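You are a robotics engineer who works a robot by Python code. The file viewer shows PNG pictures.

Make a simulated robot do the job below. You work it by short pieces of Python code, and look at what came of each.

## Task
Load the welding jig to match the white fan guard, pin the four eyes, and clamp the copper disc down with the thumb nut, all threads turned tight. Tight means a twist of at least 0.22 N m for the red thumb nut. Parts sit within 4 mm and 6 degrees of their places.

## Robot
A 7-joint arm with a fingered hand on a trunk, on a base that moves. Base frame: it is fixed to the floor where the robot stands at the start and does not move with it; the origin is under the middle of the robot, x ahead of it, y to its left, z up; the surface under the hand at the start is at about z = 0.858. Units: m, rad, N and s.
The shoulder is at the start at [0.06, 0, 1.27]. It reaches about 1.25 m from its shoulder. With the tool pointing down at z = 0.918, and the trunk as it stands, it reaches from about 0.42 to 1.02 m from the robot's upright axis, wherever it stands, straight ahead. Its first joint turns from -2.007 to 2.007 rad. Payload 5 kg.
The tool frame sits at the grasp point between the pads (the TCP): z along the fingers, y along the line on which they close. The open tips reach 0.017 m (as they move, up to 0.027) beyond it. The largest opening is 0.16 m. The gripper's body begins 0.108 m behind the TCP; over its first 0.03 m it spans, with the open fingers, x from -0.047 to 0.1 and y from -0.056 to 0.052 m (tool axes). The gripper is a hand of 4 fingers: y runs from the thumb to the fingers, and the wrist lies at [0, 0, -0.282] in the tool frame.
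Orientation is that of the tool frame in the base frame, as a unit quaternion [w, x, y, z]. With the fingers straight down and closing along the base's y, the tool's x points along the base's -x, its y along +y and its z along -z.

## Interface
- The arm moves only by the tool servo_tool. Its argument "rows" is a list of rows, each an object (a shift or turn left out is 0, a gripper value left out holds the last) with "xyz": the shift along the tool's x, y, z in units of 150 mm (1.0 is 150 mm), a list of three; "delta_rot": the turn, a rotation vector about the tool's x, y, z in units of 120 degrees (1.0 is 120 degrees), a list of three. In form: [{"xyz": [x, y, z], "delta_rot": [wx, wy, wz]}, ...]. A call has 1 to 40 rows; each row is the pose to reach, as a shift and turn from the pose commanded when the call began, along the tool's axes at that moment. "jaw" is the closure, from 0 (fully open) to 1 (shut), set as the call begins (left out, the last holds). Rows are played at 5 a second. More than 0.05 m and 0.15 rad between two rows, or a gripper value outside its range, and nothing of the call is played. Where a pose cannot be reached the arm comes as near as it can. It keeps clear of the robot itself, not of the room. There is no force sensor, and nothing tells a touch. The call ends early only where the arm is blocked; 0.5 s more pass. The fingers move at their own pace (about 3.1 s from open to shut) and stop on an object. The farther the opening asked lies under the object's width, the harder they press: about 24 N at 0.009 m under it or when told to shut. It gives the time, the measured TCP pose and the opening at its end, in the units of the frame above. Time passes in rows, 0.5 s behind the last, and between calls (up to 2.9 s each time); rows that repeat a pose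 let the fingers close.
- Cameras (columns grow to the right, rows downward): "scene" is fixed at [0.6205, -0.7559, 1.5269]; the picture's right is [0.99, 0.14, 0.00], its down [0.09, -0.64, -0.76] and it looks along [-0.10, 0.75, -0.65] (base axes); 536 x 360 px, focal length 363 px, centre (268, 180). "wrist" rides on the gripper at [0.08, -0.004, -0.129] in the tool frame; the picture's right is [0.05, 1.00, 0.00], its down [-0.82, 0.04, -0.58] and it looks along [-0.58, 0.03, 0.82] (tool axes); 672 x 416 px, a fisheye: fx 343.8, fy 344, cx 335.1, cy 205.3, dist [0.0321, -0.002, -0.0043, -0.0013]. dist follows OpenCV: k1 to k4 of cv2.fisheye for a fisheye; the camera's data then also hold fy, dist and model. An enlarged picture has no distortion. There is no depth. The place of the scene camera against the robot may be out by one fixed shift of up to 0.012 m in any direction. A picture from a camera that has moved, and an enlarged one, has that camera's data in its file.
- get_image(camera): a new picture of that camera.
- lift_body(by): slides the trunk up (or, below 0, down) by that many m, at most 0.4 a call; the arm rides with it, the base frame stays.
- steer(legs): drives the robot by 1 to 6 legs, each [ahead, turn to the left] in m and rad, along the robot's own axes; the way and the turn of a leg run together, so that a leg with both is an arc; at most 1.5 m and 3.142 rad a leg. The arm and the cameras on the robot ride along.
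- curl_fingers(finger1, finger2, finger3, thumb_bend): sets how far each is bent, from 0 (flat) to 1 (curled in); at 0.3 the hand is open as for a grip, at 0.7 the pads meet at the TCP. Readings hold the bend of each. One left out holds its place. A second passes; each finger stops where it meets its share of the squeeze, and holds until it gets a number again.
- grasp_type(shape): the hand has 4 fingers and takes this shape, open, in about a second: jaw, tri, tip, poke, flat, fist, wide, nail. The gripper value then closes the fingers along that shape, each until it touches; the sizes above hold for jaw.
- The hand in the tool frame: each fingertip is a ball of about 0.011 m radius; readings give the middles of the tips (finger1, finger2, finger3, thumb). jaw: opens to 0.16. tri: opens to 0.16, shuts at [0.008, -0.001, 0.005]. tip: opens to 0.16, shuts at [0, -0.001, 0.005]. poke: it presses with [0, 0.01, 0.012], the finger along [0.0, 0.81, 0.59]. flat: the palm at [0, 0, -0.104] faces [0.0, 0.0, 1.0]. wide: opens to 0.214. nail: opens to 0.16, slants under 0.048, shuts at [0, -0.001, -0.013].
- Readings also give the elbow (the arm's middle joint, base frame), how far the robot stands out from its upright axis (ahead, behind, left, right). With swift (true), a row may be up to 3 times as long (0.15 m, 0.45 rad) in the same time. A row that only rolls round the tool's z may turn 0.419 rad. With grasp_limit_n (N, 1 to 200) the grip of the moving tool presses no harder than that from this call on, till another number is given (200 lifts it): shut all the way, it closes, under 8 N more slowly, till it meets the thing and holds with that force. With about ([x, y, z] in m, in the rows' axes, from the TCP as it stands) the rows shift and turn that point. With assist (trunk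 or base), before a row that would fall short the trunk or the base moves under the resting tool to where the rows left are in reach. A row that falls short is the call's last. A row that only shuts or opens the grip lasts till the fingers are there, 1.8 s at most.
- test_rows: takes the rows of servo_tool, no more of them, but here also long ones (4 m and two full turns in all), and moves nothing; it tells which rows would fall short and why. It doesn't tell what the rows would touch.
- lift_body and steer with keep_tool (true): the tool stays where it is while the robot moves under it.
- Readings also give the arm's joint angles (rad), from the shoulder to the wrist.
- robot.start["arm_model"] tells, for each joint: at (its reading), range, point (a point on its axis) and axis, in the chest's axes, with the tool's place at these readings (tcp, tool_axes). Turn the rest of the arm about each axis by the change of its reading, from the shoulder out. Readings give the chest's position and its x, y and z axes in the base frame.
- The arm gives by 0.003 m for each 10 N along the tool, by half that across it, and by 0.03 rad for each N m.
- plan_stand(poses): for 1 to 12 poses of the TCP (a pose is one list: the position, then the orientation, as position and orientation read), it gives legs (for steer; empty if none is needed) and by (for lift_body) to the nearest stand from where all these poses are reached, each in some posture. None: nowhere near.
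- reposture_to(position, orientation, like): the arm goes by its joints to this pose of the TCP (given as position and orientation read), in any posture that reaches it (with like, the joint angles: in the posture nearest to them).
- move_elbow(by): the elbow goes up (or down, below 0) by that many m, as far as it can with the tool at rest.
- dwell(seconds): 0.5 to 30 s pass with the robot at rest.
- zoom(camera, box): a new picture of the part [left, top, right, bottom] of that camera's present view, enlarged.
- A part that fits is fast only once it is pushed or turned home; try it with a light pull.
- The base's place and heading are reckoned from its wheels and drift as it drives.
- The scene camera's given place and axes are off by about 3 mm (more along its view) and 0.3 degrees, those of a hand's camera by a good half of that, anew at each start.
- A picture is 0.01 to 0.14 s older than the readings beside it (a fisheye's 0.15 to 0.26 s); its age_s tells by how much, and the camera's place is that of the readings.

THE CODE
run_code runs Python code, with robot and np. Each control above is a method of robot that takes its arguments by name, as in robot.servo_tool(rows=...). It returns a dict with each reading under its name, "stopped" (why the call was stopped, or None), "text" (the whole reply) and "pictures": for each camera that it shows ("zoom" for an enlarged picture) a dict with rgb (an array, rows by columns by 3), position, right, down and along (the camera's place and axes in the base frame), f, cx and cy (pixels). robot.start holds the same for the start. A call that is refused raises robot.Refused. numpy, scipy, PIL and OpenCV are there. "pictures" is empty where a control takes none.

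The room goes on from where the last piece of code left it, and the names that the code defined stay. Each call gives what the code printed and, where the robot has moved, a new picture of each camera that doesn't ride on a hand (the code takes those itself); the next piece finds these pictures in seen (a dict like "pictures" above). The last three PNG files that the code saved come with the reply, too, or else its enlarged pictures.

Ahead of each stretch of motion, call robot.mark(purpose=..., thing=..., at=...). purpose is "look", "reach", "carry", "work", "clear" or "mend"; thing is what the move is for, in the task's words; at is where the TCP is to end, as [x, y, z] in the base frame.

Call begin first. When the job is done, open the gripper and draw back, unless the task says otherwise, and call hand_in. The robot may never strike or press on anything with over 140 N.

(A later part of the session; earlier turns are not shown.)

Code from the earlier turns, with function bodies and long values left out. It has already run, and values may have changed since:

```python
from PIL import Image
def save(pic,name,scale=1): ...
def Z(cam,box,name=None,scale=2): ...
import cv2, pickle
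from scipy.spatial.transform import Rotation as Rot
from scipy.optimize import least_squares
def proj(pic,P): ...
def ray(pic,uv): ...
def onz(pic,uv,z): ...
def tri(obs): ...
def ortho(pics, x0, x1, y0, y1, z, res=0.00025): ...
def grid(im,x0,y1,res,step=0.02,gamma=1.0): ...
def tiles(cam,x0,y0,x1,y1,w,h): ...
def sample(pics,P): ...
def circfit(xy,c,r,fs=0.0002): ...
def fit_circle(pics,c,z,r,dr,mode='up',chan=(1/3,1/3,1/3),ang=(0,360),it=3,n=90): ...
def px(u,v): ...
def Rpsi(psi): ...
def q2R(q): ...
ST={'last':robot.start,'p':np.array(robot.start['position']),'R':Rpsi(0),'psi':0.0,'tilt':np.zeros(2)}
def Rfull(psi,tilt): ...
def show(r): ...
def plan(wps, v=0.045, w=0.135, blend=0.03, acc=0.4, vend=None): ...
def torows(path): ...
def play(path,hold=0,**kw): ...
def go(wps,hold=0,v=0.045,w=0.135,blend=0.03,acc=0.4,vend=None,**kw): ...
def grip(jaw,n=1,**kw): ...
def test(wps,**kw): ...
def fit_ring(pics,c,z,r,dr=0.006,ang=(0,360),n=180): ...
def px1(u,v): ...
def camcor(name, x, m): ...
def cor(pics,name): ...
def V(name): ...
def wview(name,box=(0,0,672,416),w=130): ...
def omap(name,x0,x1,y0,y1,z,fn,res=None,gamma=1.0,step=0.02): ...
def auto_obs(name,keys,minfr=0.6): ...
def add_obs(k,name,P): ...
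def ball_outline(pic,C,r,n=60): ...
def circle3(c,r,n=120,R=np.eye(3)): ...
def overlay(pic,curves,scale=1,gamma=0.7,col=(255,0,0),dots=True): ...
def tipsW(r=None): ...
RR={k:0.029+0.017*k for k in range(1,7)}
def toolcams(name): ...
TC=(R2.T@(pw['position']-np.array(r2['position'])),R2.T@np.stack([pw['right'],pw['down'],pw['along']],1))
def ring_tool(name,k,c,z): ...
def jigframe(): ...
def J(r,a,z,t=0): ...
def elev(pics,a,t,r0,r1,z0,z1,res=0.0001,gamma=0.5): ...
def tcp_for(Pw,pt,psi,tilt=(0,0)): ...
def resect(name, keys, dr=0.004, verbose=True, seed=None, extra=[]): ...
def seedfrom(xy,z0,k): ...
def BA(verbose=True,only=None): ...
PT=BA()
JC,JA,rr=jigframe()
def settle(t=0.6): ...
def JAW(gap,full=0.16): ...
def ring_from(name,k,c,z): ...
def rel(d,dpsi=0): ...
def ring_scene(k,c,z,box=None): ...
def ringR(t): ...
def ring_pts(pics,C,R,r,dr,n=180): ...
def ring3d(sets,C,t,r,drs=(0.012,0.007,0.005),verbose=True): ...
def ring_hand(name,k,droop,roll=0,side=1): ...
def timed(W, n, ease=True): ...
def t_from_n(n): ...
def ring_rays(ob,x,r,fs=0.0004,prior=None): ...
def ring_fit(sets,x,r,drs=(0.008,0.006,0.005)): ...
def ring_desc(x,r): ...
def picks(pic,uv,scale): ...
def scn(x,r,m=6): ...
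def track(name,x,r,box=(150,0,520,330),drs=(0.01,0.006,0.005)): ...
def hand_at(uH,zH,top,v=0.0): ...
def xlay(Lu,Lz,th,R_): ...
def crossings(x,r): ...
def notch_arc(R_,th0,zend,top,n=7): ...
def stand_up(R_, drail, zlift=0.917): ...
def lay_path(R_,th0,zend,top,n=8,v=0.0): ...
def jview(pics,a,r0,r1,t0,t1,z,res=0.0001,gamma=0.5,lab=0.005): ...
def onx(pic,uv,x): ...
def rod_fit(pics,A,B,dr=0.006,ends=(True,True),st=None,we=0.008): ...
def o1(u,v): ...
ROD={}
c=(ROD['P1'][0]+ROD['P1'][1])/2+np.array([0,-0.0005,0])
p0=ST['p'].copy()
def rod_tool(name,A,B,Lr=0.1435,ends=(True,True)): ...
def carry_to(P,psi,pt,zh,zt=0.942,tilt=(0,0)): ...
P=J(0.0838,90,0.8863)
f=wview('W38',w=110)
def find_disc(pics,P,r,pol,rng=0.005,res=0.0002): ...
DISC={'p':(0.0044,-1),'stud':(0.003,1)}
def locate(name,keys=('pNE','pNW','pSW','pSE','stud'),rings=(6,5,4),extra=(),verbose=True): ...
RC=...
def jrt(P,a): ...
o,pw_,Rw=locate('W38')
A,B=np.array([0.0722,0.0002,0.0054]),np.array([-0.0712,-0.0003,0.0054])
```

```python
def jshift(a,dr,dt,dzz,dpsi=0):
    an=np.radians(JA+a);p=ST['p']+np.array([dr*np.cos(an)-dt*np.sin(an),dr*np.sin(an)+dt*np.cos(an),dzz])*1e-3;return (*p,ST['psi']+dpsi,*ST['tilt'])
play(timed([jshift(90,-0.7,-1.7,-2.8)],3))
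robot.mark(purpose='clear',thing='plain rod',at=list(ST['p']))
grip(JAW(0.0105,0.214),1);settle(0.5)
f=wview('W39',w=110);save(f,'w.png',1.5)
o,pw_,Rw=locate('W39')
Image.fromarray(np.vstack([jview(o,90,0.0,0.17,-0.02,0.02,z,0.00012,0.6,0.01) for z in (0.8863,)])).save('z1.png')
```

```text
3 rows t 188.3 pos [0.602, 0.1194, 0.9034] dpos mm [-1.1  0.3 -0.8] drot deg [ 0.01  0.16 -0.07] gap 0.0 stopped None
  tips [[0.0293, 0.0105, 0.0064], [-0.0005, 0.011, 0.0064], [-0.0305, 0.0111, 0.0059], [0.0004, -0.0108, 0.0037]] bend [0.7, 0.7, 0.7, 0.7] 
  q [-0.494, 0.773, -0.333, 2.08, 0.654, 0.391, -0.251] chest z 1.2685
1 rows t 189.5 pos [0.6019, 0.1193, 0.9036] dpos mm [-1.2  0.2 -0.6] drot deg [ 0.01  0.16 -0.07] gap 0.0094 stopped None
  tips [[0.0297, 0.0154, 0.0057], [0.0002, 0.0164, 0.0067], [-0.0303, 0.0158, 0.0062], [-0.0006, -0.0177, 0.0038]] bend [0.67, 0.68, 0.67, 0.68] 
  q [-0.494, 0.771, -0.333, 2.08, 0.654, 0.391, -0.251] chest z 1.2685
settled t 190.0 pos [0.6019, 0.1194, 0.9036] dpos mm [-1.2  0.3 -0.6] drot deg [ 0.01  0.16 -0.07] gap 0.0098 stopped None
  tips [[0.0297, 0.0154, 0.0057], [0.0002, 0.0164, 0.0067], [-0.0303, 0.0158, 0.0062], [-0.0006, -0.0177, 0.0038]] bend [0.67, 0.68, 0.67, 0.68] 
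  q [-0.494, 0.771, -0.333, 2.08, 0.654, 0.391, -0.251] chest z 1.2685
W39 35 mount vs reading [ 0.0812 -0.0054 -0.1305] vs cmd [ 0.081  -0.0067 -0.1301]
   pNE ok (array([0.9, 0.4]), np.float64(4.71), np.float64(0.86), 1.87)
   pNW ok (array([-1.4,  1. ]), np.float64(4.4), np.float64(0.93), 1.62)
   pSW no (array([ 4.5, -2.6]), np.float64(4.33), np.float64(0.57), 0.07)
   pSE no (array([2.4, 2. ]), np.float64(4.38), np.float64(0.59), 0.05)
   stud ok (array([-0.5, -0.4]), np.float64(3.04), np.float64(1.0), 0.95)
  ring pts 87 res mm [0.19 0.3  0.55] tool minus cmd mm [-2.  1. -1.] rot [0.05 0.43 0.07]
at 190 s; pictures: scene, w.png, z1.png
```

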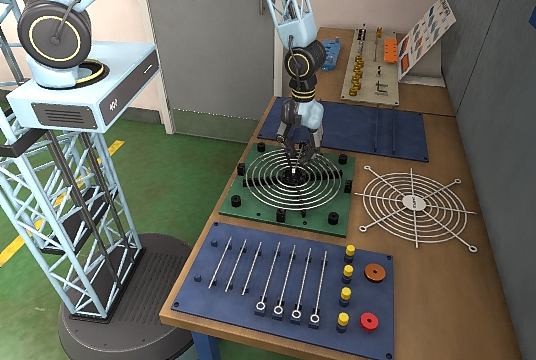

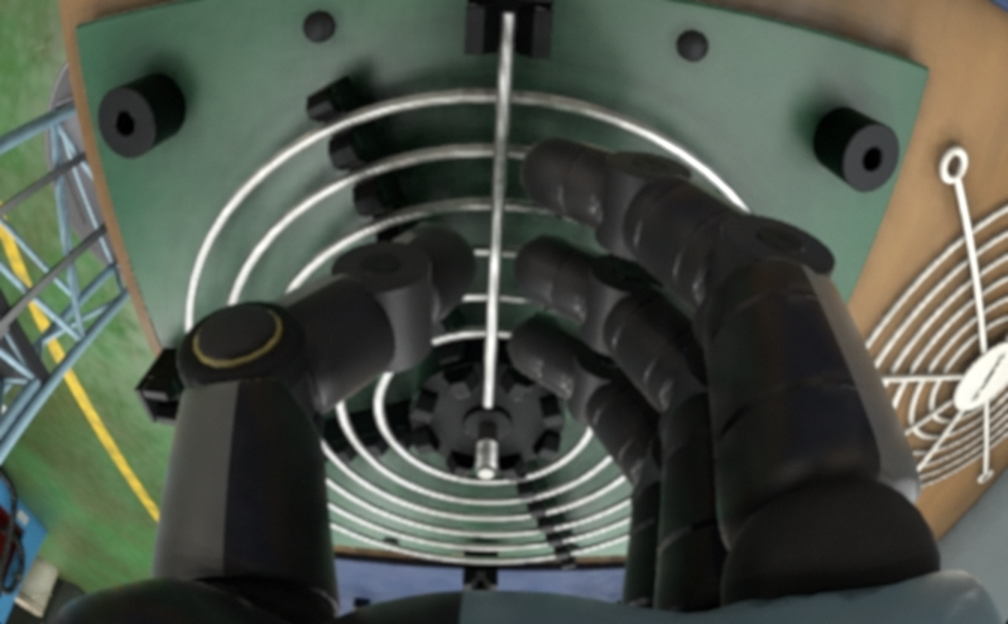

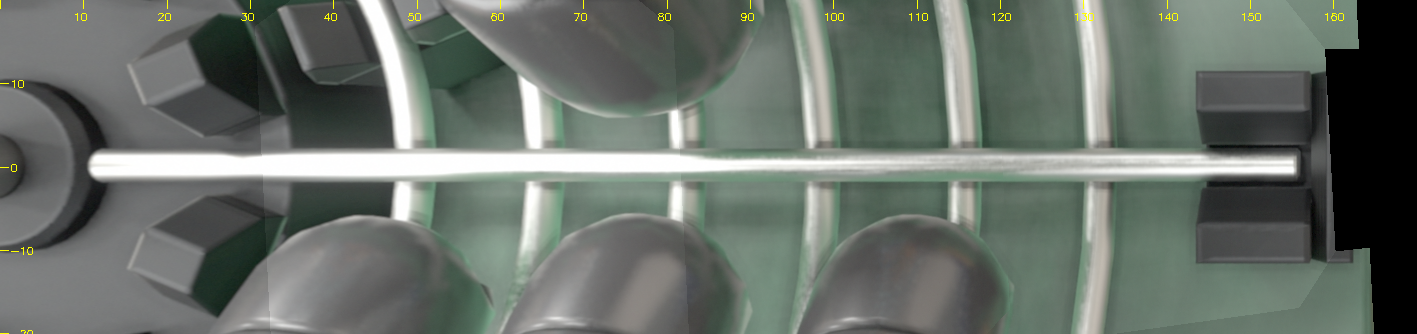

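```python
def fetch(tg,psi,zt=0.938,zh=0.905,tilt=(0,0),nd=4,**kw):
    p0=ST['p'].copy();d=psi-ST['psi'];e=np.sign(d)*min(abs(d)*0.1,2)
    a=plan([(p0[0],p0[1],zt,ST['psi']+e*0.5,*ST['tilt']),(tg[0],tg[1],zt,psi-e,*tilt),(tg[0],tg[1],zh,psi,*tilt)],vend=0.22,blend=0.022)
    fr=np.array([0.35,0.65,0.87,1.0]) if nd==4 else np.sin(np.linspace(0,np.pi/2,nd+1)[1:])
    b=np.tile(a[-1],(len(fr),1));b[:,2]=zh+(tg[2]-zh)*fr
    return play(np.vstack([a,b]),**kw)
def pick_plain(k):
    c=(ROD[k][0]+ROD[k][1])/2+np.array([0.0018,-0.001,0]);c[2]=0.8853
    robot.mark(purpose='reach',thing='plain rod',at=list(c))
    fetch(c,-96.5);grip(1.0,2)
def check_plain(name,a):
    f=wview(name,w=110);save(f,'w.png',1.5)
    A,B=rod_tool(name,(0.072,0,0.006),(-0.072,0,0.006),0.1445)
    o,pw_,Rw=locate(name,verbose=False);A,B=pw_+Rw@A,pw_+Rw@B
    print('ends r,t,z',jrt(A,a),jrt(B,a),'tcp z',round(pw_[2],4))
    Image.fromarray(np.vstack([jview(o,a,0.0,0.17,-0.02,0.02,z,0.00012,0.6,0.01) for z in (0.8863,(A[2]+B[2])/2)])).save('z1.png');return o
pick_plain('P2')
P=J(0.0838,270,0.8863);robot.mark(purpose='carry',thing='plain rod',at=[P[0],P[1],0.907])
carry_to(P,JA+270-360,[0.0005,-0.002,0.006],0.9105);settle(0.6)
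o=check_plain('W40',270)
```

```text
17 rows t 193.7 pos [0.4593, -0.2694, 0.8838] dpos mm [ 1.   0.7 -1.5] drot deg [ 0.01  0.16 -0.01] gap 0.0099 stopped None
  tips [[0.0297, 0.0154, 0.0057], [0.0002, 0.0164, 0.0067], [-0.0303, 0.0158, 0.0062], [-0.0006, -0.0177, 0.0038]] bend [0.67, 0.68, 0.67, 0.68] 
  q [0.466, 0.735, -0.148, 2.25, 0.562, 0.192, -1.016] chest z 1.2683
2 rows t 195.1 pos [0.4591, -0.2693, 0.8839] dpos mm [ 0.8  0.8 -1.4] drot deg [ 0.01  0.16 -0.01] gap 0.0001 stopped None
  tips [[0.0296, 0.0094, 0.0053], [0.0001, 0.0111, 0.0058], [-0.0302, 0.0096, 0.0076], [-0.0003, -0.012, 0.0037]] bend [0.7, 0.7, 0.7, 0.7] 
  q [0.466, 0.735, -0.148, 2.251, 0.562, 0.192, -1.016] chest z 1.2683
11 rows t 197.7 pos [0.5834, -0.048, 0.9091] dpos mm [-0.4 -0.8 -1.4] drot deg [ 0.09  0.08 -0.07] gap 0.0001 stopped None
  tips [[0.0296, 0.0094, 0.0053], [-0.0002, 0.0105, 0.0057], [-0.0302, 0.0096, 0.0076], [-0.0003, -0.012, 0.0037]] bend [0.7, 0.7, 0.7, 0.7] 
  q [-0.162, 0.731, -0.298, 2.154, 0.63, 0.342, -0.55] chest z 1.2683
settled t 198.3 pos [0.5831, -0.048, 0.9094] dpos mm [-0.7 -0.8 -1.1] drot deg [ 0.01  0.16 -0.07] gap 0.0001 stopped None
  tips [[0.0296, 0.0094, 0.0053], [-0.0002, 0.0105, 0.0057], [-0.0302, 0.0096, 0.0076], [-0.0003, -0.012, 0.0037]] bend [0.7, 0.7, 0.7, 0.7] 
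  q [-0.161, 0.73, -0.295, 2.155, 0.632, 0.34, -0.553] chest z 1.2682
W40 35 mount vs reading [ 0.0817 -0.0041 -0.1292] vs cmd [ 0.0805 -0.0048 -0.1283]
rod in tool [ 0.0716 -0.0005  0.006 ] [-0.0733 -0.0007  0.006 ] n 28 scaled [ 0.0716 -0.0005  0.0056] [-0.0729 -0.0007  0.0056]
  ring pts 25 res mm [0.06] tool minus cmd mm [-0.9 -0.2 -1.9] rot [0.05 0.27 0.07]
ends r,t,z [1.290e+01 7.000e-01 9.033e+02] [1.574e+02 3.000e-01 9.026e+02] tcp z 0.9086
at 198 s; pictures: scene, w.png, z1.png
```

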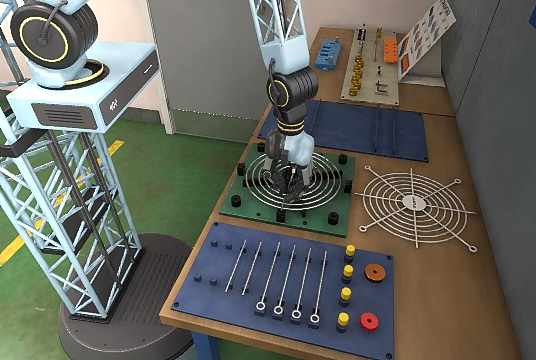

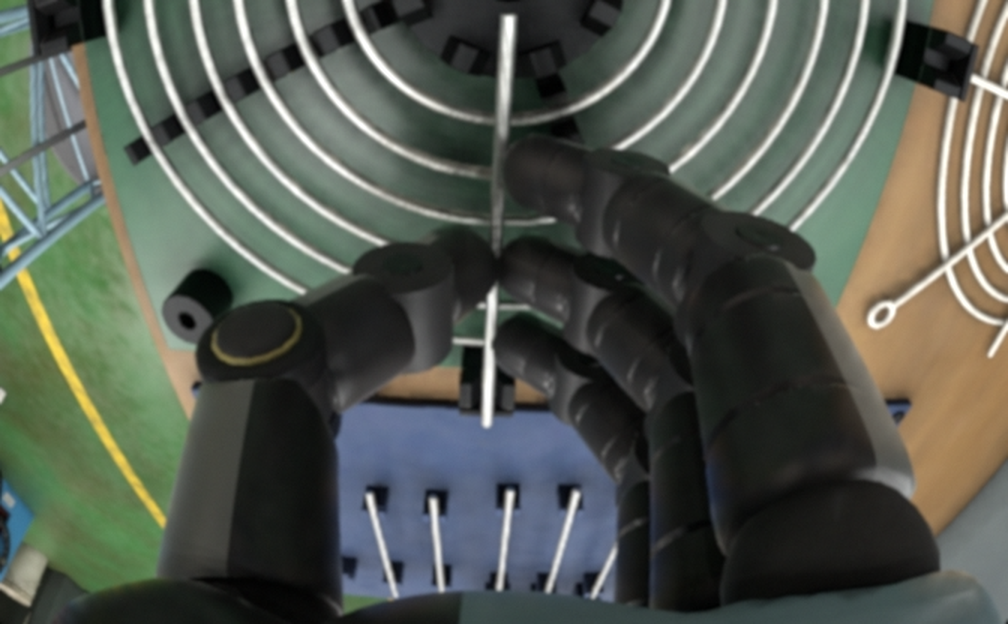

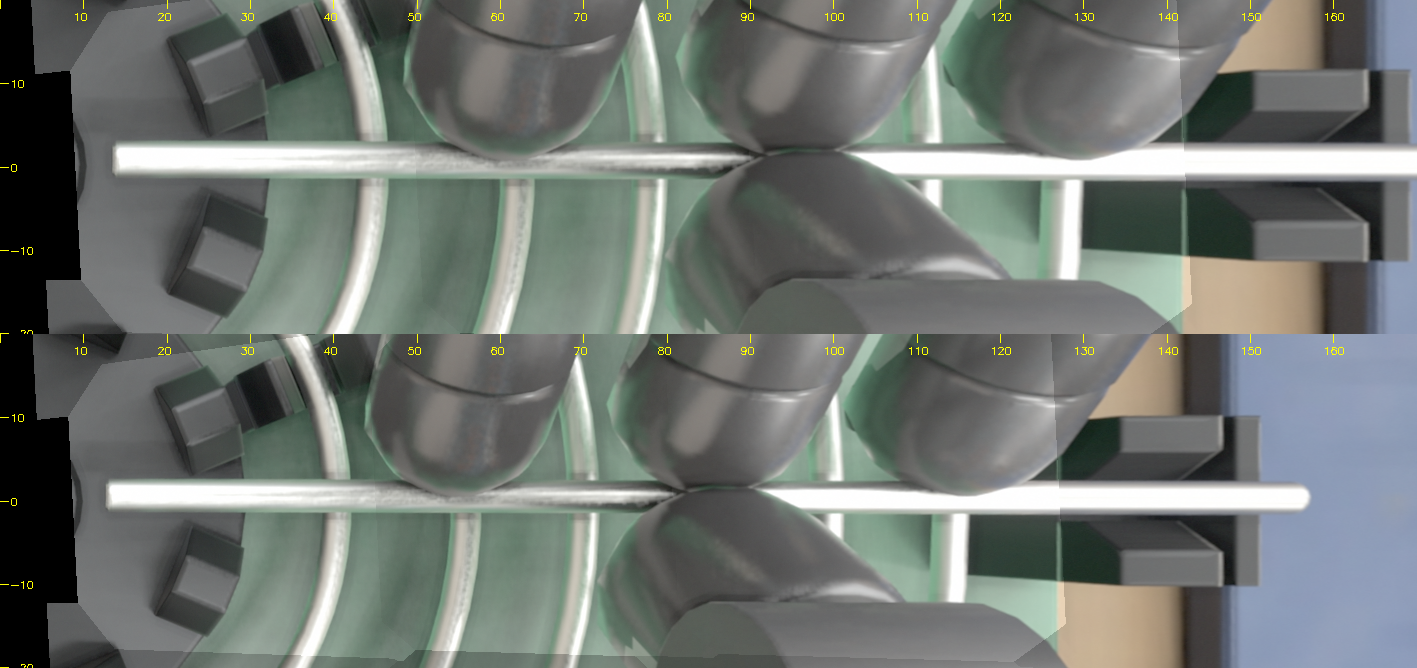

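```python
np.set_printoptions(suppress=True)
def release_rod(a,dr,dt,dzz,name,thing='plain rod',dpsi=0,r1=0.17):
    play(timed([jshift(a,dr,dt,dzz,dpsi)],3))
    robot.mark(purpose='clear',thing=thing,at=list(ST['p']))
    grip(JAW(0.0105,0.214),2)
    f=wview(name,w=110)
    o,pw_,Rw=locate(name,verbose=False)
    im=jview(o,a,0.0,r1,-0.02,0.02,0.8863,0.00012,0.6,0.01);Image.fromarray(im).save('z2.png');return o
o=release_rod(270,-0.7,-0.5,-1.8,'W41')
A,B,n=rod_fit(o,J(0.0125,270,0.8863),J(0.157,270,0.8863));print('seated',jrt(A,270),jrt(B,270),n)
if abs(jrt(A,270)[1])<1.8 and abs(jrt(B,270)[1])<1.5 and jrt(B,270)[0]<160:
    pick_plain('P3')
    P=J(0.0838,180,0.8863);robot.mark(purpose='carry',thing='plain rod',at=[P[0],P[1],0.903])
    carry_to(P,JA,[0.0,-0.001,0.006],0.907);settle(0.6)
    o=check_plain('W42',180)
```

```text
3 rows t 199.2 pos [0.5841, -0.0479, 0.9088] dpos mm [ 0.7 -1.5  0.1] drot deg [ 0.01  0.16 -0.07] gap 0.0001 stopped None
  tips [[0.0296, 0.0094, 0.0053], [-0.0002, 0.0105, 0.0057], [-0.0302, 0.0096, 0.0076], [-0.0003, -0.012, 0.0037]] bend [0.7, 0.7, 0.7, 0.7] 
  q [-0.159, 0.731, -0.293, 2.154, 0.632, 0.339, -0.553] chest z 1.2682
2 rows t 200.8 pos [0.5841, -0.0479, 0.9088] dpos mm [ 0.7 -1.5  0.1] drot deg [ 0.01  0.16 -0.07] gap 0.0082 stopped None
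  tips [[0.0296, 0.0164, 0.0072], [0.0, 0.0156, 0.0059], [-0.03, 0.0152, 0.0067], [0.0002, -0.0181, 0.0034]] bend [0.67, 0.68, 0.67, 0.68] 
  q [-0.159, 0.731, -0.293, 2.154, 0.632, 0.339, -0.553] chest z 1.2682
W41 35 mount vs reading [ 0.0807 -0.0041 -0.1294] vs cmd [ 0.079  -0.0033 -0.1297]
  ring pts 35 res mm [0.13] tool minus cmd mm [ 0.1 -0.7 -0.9] rot [0.22 0.18 0.04]
seated [ 12.9   1.7 886.3] [158.2   0.6 886.3] 32
14 rows t 204.1 pos [0.4944, -0.275, 0.8854] dpos mm [ 0.3 -0.8  0.1] drot deg [ 0.01  0.16 -0.01] gap 0.0082 stopped None
  tips [[0.0296, 0.0164, 0.0072], [0.0, 0.0156, 0.0059], [-0.03, 0.0152, 0.0067], [0.0002, -0.0181, 0.0034]] bend [0.67, 0.68, 0.67, 0.68] 
  q [0.393, 0.759, -0.201, 2.173, 0.572, 0.26, -0.981] chest z 1.2687
2 rows t 205.4 pos [0.4934, -0.2755, 0.8863] dpos mm [-0.7 -1.3  1. ] drot deg [ 0.01  0.16 -0.01] gap 0.0 stopped None
  tips [[0.0299, 0.0098, 0.0065], [-0.0004, 0.0103, 0.0061], [-0.0299, 0.0099, 0.0061], [-0.0005, -0.0113, 0.004]] bend [0.7, 0.7, 0.7, 0.7] 
  q [0.394, 0.757, -0.199, 2.175, 0.572, 0.26, -0.983] chest z 1.2687
16 rows t 209.0 pos [0.5086, 0.0464, 0.9074] dpos mm [ 0.3 -1.   0.4] drot deg [ 0.24  0.22 -0.13] gap 0.0 stopped None
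  tips [[0.0297, 0.0028, 0.0038], [-0.0004, 0.0103, 0.0061], [-0.0298, 0.003, 0.0037], [-0.0003, -0.0063, 0.0019]] bend [0.73, 0.7, 0.73, 0.71] 
  q [-0.113, 0.661, -0.01, 2.33, 0.024, 0.154, -1.381] chest z 1.2687
settled t 209.6 pos [0.5085, 0.046, 0.9075] dpos mm [ 0.2 -1.4  0.5] drot deg [ 0.24  0.1  -0.13] gap 0.0 stopped None
  tips [[0.0295, 0.0026, 0.0039], [-0.0004, 0.0103, 0.0061], [-0.0298, 0.003, 0.0037], [-0.0003, -0.0063, 0.0019]] bend [0.73, 0.7, 0.73, 0.7] 
  q [-0.112, 0.661, -0.009, 2.332, 0.026, 0.152, -1.381] chest z 1.2687
W42 35 mount vs reading [ 0.0804 -0.0036 -0.1286] vs cmd [ 0.0798 -0.0046 -0.1293]
rod in tool [0.0722 0.0018 0.006 ] [-0.0688 -0.0027  0.006 ] n 4 scaled [0.072  0.0019 0.0093] [-0.0724 -0.0027  0.0093]
  ring pts 91 res mm [0.08 0.13 0.24] tool minus cmd mm [-1.2 -1.5 -1. ] rot [ 0.17  0.44 -0.01]
ends r,t,z [156.9  -1.2 897.3] [ 12.5   3.4 896.2] tcp z 0.906
at 210 s; pictures: scene, z2.png, w.png, z1.png
```

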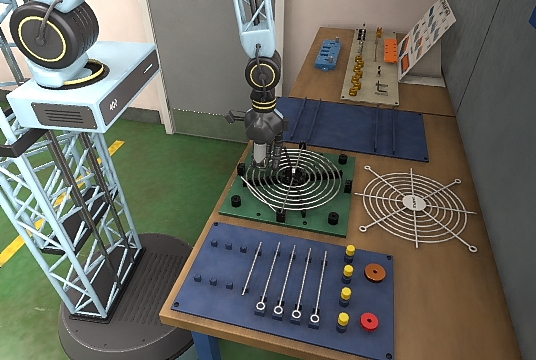

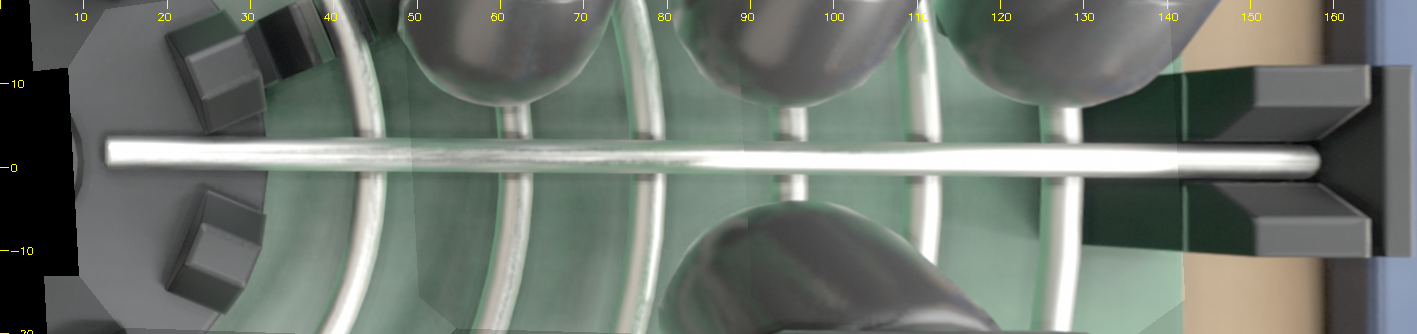

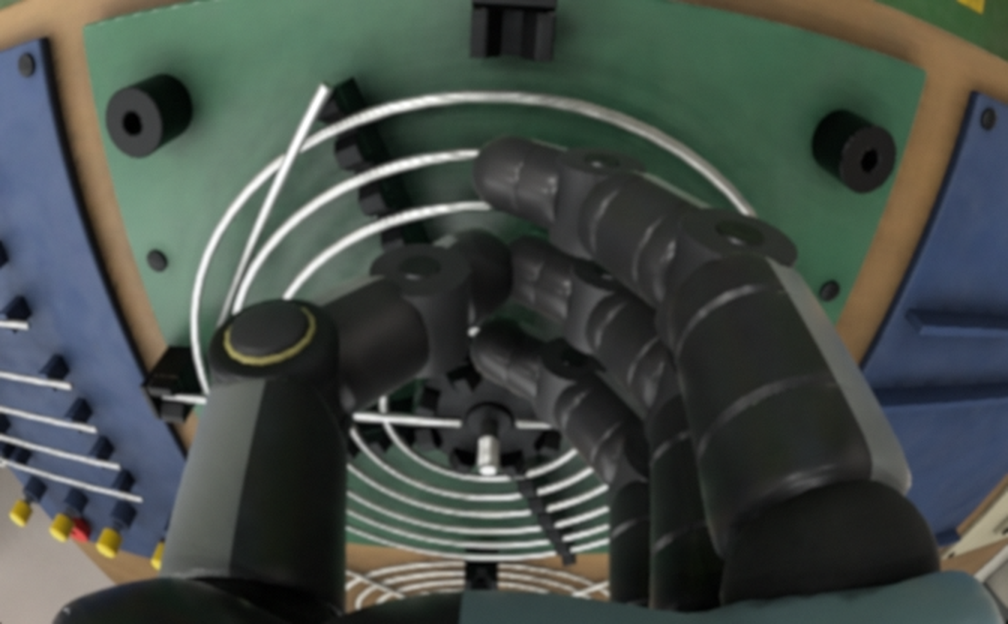

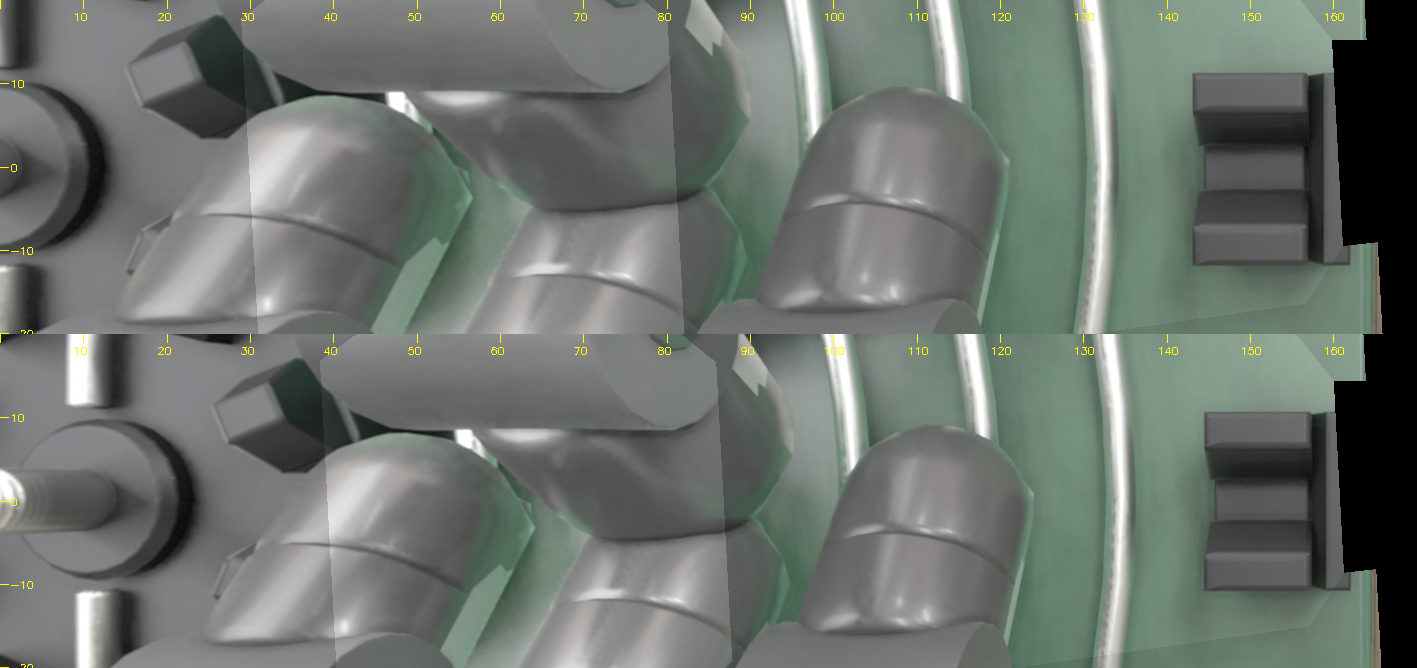

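```python
S2=cor(tiles('scene',225,140,360,225,60,40),'S')
omap(S2,0.42,0.66,-0.14,0.10,0.8863,'o1.png',res=0.00022,gamma=0.7)
omap(o,0.42,0.66,-0.14,0.10,0.8863,'o2.png',res=0.00022,gamma=0.7)
z=Z('scene',[232,160,312,214],'z1.png',2.5)
```

```text
at 210 s; pictures: o1.png, o2.png, z1.png
```

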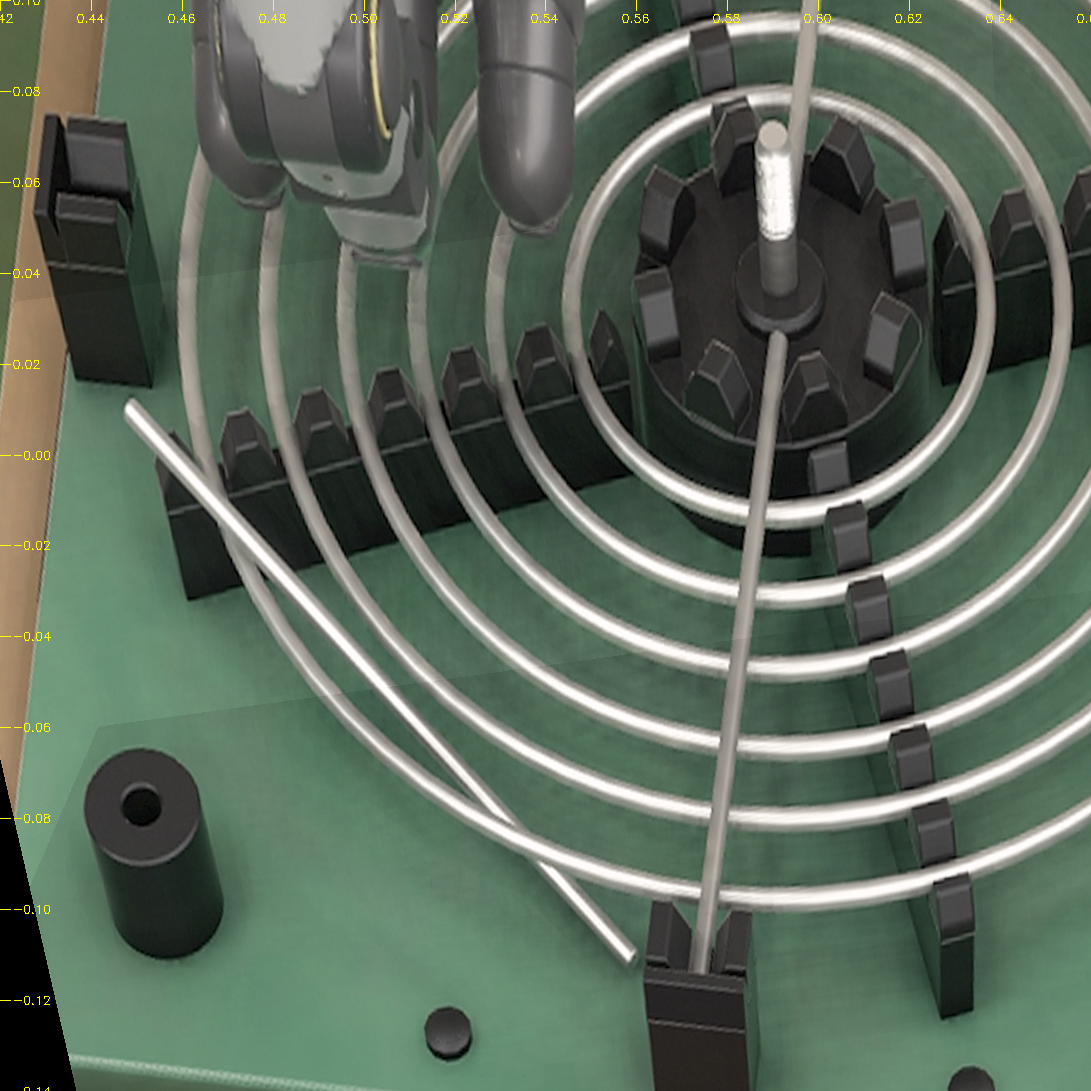

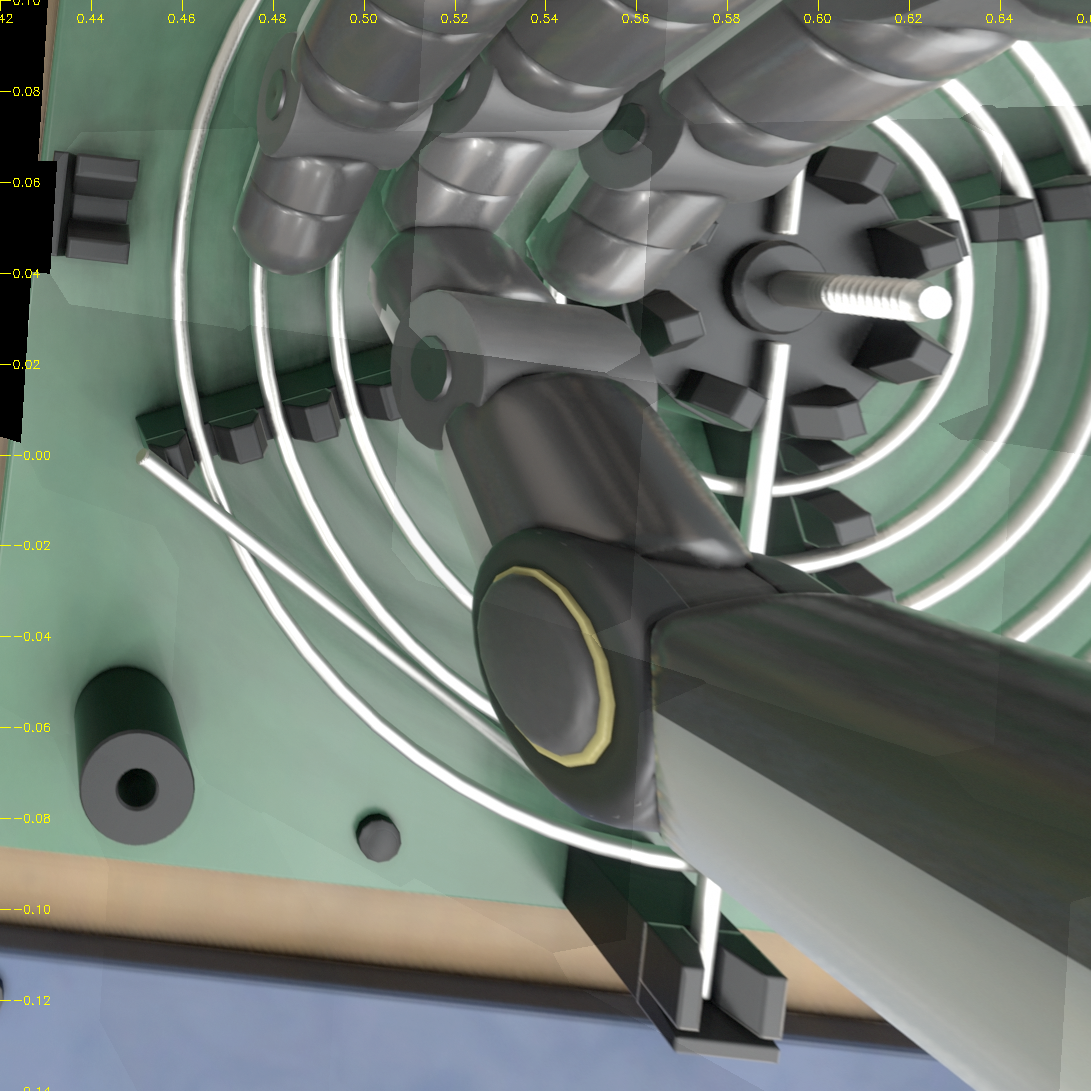

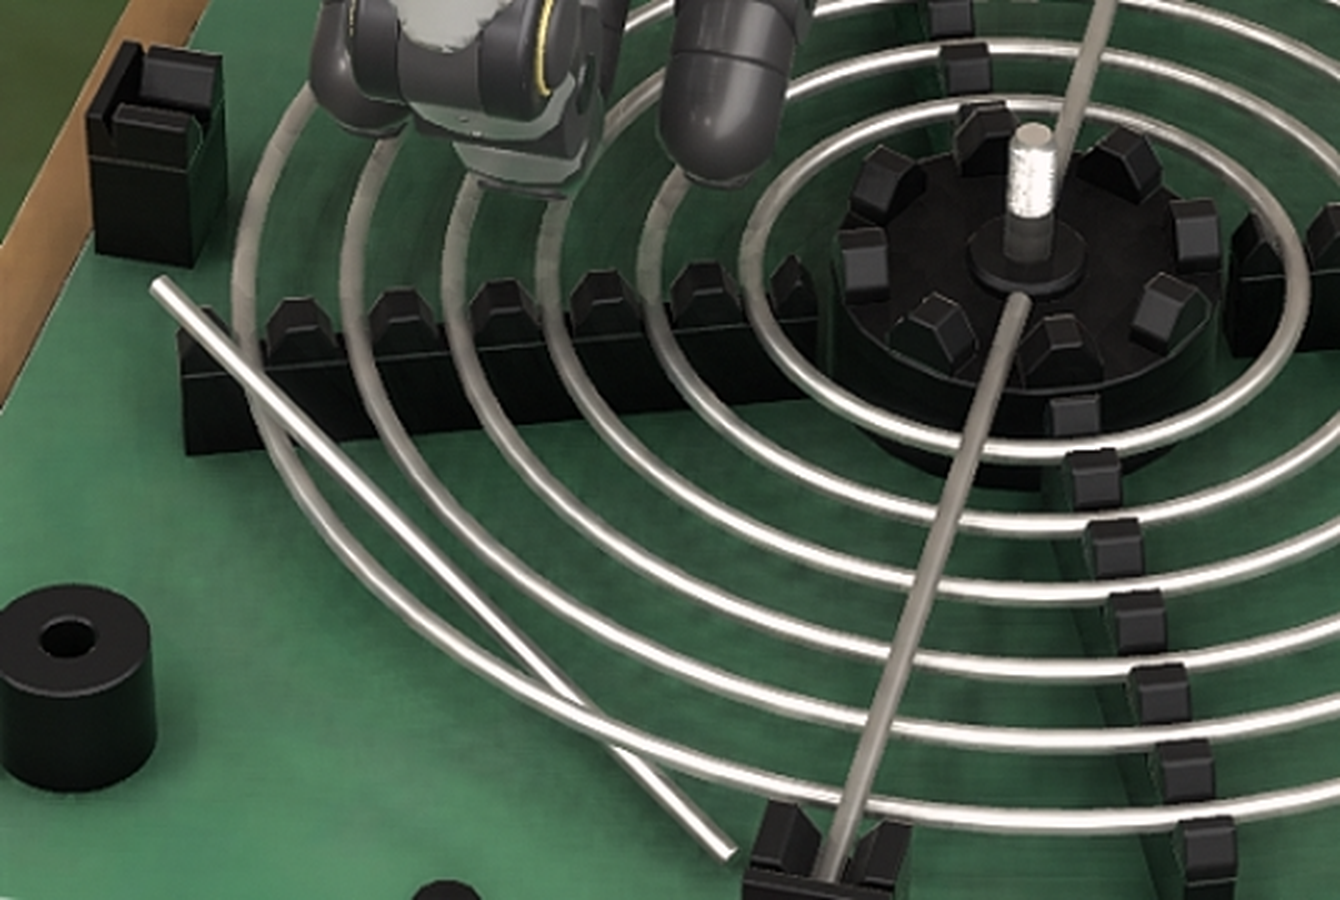

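```python
def po(u,v): return np.array([0.42+u*0.00022,0.10-v*0.00022,0.8863])
def rr_(pics,P): return (pics[0],proj(pics[0],P))
Aup,res=tri([rr_(S2,po(129,405)),rr_(o,po(141,456))]);print(Aup,res)
Blo=onz(S2[0],proj(S2[0],po(630,957)),0.8655);print(Blo,np.linalg.norm(Blo-Aup))
# check with a second wrist point on the rod
d=po(480,725)-o[0]['position'];e=Blo-Aup;n=np.cross(d,e);print('miss mm',(Aup-o[0]['position'])@n/np.linalg.norm(n)*1e3)
for s in np.arange(0,0.1441,0.012):
    P=Aup+e/np.linalg.norm(e)*s;d=P-JC;print(round(s,3),np.round(P,4),'r',round(np.hypot(*d[:2])*1e3,1),'ang',round((np.degrees(np.arctan2(d[1],d[0]))-JA)%360,1))
print('dir',np.degrees(np.arctan2(e[1],e[0])),'slope',np.degrees(np.arcsin(e[2]/np.linalg.norm(e))))
```

```text
[0.45015929 0.00229017 0.89352645] [0.00020532 0.00020532]
[ 0.5563871  -0.08981869  0.8655    ] 0.1433662160368106
miss mm 0.5265724695713837
0.0 [0.4502 0.0023 0.8935] r 145.4 ang 200.3
0.012 [ 0.4591 -0.0054  0.8912] r 138.9 ang 204.2
0.024 [ 0.4679 -0.0131  0.8888] r 133.2 ang 208.6
0.036 [ 0.4768 -0.0208  0.8865] r 128.3 ang 213.3
0.048 [ 0.4857 -0.0285  0.8841] r 124.3 ang 218.3
0.06 [ 0.4946 -0.0363  0.8818] r 121.3 ang 223.6
0.072 [ 0.5035 -0.044   0.8795] r 119.4 ang 229.1
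0.084 [ 0.5124 -0.0517  0.8771] r 118.6 ang 234.8
0.096 [ 0.5213 -0.0594  0.8748] r 119.0 ang 240.5
0.108 [ 0.5302 -0.0671  0.8724] r 120.6 ang 246.0
0.12 [ 0.5391 -0.0748  0.8701] r 123.3 ang 251.4
0.132 [ 0.548  -0.0825  0.8677] r 127.0 ang 256.5
0.144 [ 0.5569 -0.0902  0.8654] r 131.6 ang 261.3
dir -40.92816819574175 slope -11.273263766645144
at 210 s; pictures: none, as the robot has not moved
```

```python
def jig_cloud():
    pts=[];rad=[]
    for k in range(1,7): c=circle3(RC[k],RR[k],int(RR[k]*6283));pts.append(c);rad.append(np.full(len(c),0.002))
    def box(a,r0,r1,hw,zf):
        rs=np.arange(r0,r1+1e-5,0.001);ts=np.linspace(-hw,hw,int(hw*2000)+1);P=np.array([J(r,a,zf(r,t),t) for r in rs for t in ts]);pts.append(P);rad.append(np.zeros(len(P)))
    def tooth(r,t):
        d=min(abs(r-RR[k]) for k in RR);z=0.8805 if d<0.003 else min(0.8887,0.8833+(d-0.003)*1.8)
        return min(z,0.8833+(0.143-r)*1.8)
    for a in (22.5,112.5,202.5,292.5): box(a,0.036,0.143,0.004,tooth)
    for a in (0,90,180,270): box(a,0.1435,0.162,0.011,lambda r,t:0.893)
    for k in ('pNE','pNW','pSW','pSE'):
        for r in (0.004,0.008,0.0125): c=circle3(PT[k],r,60);pts.append(c);rad.append(np.zeros(60))
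    return np.vstack(pts),np.concatenate(rad)
CL,CR=jig_cloud()
def seg_d(A,B,P):
    e=B-A;t=np.clip((P-A)@e/(e@e),0,1);return np.linalg.norm(P-A-t[:,None]*e,axis=1)
def hand_clear(p,R,g,xs=(0,),pts=None):
    P,r=(CL,CR) if pts is None else pts;out=[]
    def link(a,b,rad): return (seg_d(p+R@np.array(a),p+R@np.array(b),P)-r-rad).min()
    for x in xs:
        y=0.011+g/2;out.append(min(link((x,y,0.006),(x,y+0.0163,-0.0174),0.011),link((x,y+0.0163,-0.0174),(x,y+0.032,-0.055),0.0125),link((x-0.004,y+0.001,0.0175),(x+0.004,y+0.001,0.0175),0.0012)))
    y=-0.013-g/2;out.append(min(link((0,y,0.004),(0,y-0.0106,-0.0217),0.013),link((0,y-0.0106,-0.0217),(0,y-0.031,-0.059),0.0145),link((-0.005,y-0.003,0.0175),(0.005,y-0.003,0.0175),0.0012)))
    return np.round(np.array(out)*1e3,1)
er=(Blo-Aup)/np.linalg.norm(Blo-Aup);psr=np.degrees(np.arctan2(er[1],er[0]))
for s in (0.005,0.008,0.012,0.016):
    for ro in (20,30,40):
        R=Rfull(psr,(-ro,0));p=Aup+er*s-R@np.array([0,0,0.005]);print(s,ro,'ydir',np.round(R[:,1],2),'open',hand_clear(p,R,0.010),'shut',hand_clear(p,R,0.001))
```

```text
0.005 20 ydir [0.62 0.71 0.34] open [0.3 2.2] shut [-2.4 -1. ]
0.005 30 ydir [0.57 0.65 0.5 ] open [2.4 0.6] shut [-1.2 -2.5]
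0.005 40 ydir [0.5  0.58 0.64] open [ 4.  -0.9] shut [ 0.1 -4.1]
0.008 20 ydir [0.62 0.71 0.34] open [-1.9  1.4] shut [-2.7 -2. ]
0.008 30 ydir [0.57 0.65 0.5 ] open [ 0.5 -0.1] shut [-1.5 -3.6]
0.008 40 ydir [0.5  0.58 0.64] open [ 3.  -1.6] shut [-0.4 -5.2]
0.012 20 ydir [0.62 0.71 0.34] open [-3.9  1.4] shut [-3.9 -2.1]
0.012 30 ydir [0.57 0.65 0.5 ] open [-1.2  0. ] shut [-2.  -3.6]
0.012 40 ydir [0.5  0.58 0.64] open [ 1.4 -1.3] shut [-0.3 -5. ]
0.016 20 ydir [0.62 0.71 0.34] open [-4.8  2.4] shut [-5.7 -0.9]
0.016 30 ydir [0.57 0.65 0.5 ] open [-2.2  1.3] shut [-3.8 -2. ]
0.016 40 ydir [0.5  0.58 0.64] open [0.3 0.3] shut [-1.8 -3. ]
at 210 s; pictures: none, as the robot has not moved
```

```python
for s in (0.003,0.005):
  for ro in (10,15,20,25):
    for zt in (0.006,0.0075):
        R=Rfull(psr,(-ro,0));p=Aup+er*s-R@np.array([0,0,zt]);print(s,ro,zt,'open',hand_clear(p,R,0.010),'shut',hand_clear(p,R,0.001))
ro=18;R=Rfull(psr,(-ro,0));pg=Aup+er*0.005-R@np.array([0,0,0.007]);ph=pg-R[:,2]*0.02
p0=ST['p']
test([(p0[0],p0[1],0.95,ST['psi']),(*(pg-R[:,2]*0.055),psr,-ro,0),(*pg,psr,-ro,0),(*(pg-er*0.08),psr,-ro,0)])
```

```text
0.003 10 0.006 open [-0.9  5.2] shut [-2.3  2.1]
0.003 10 0.0075 open [0.6 6.1] shut [-1.3  3. ]
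0.003 15 0.006 open [0.8 4.4] shut [-1.7  1.5]
0.003 15 0.0075 open [2.2 5.3] shut [-0.7  2.5]
0.003 20 0.006 open [2.5 3.5] shut [-1.1  0.8]
0.003 20 0.0075 open [3.3 4.5] shut [-0.1  1.8]
0.003 25 0.006 open [3.2 2.7] shut [-0.5 -0. ]
0.003 25 0.0075 open [3.9 3.6] shut [0.5 1.1]
0.005 10 0.006 open [-0.9  4.4] shut [-3.1  1.1]
0.005 10 0.0075 open [0.1 5.3] shut [-2.1  2. ]
0.005 15 0.006 open [0.  3.6] shut [-2.5  0.5]
0.005 15 0.0075 open [1.1 4.5] shut [-1.5  1.5]
0.005 20 0.006 open [1.  2.7] shut [-1.8 -0.2]
0.005 20 0.0075 open [2.2 3.7] shut [-0.8  0.9]
0.005 25 0.006 open [2.1 1.9] shut [-1.2 -1. ]
0.005 25 0.0075 open [3.3 2.9] shut [-0.2  0.1]
would fall short: row 7, 8, 9, 10 (row 7: joint 4 at its end (1 is at the shoulder); short by 0.023 m and 0.087 rad; the last pose is in reach with the trunk moved by 0.15 m; with assist the robot looks for a place from which the rows are in reach)
fingertips at the last pose, as now bent (base frame): [[0.372, 0.07, 0.911], [0.4, 0.057, 0.912], [0.418, 0.032, 0.912], [0.39, 0.044, 0.911]]
at 210 s; pictures: scene
```

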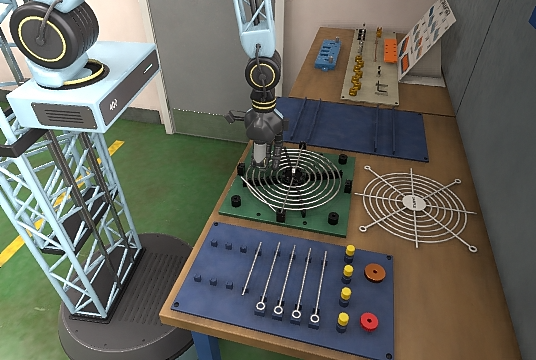

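```python
import inspect
s=robot.get_image(camera='scene')['pictures']['scene'];save(s,'s.png',2)
f=robot.get_image(camera='wrist')['pictures']['wrist'];Image.fromarray(overlay(f,[np.linspace(Aup,Blo,20)],2)).save('w.png')
u=proj(s,(Aup+Blo)/2);print(u)
z=Z('scene',[int(u[0]-50),int(u[1]-35),int(u[0]+50),int(u[1]+35)],'z.png',2)
print(Aup,Blo,er,psr)
```

```text
[260.76935897 189.54081064]
[0.45015929 0.00229017 0.89352645] [ 0.5563871  -0.08981869  0.8655    ] [ 0.74095425 -0.64247259 -0.19548853] -40.92816819574175
at 210 s; pictures: s.png, w.png, z.png
```

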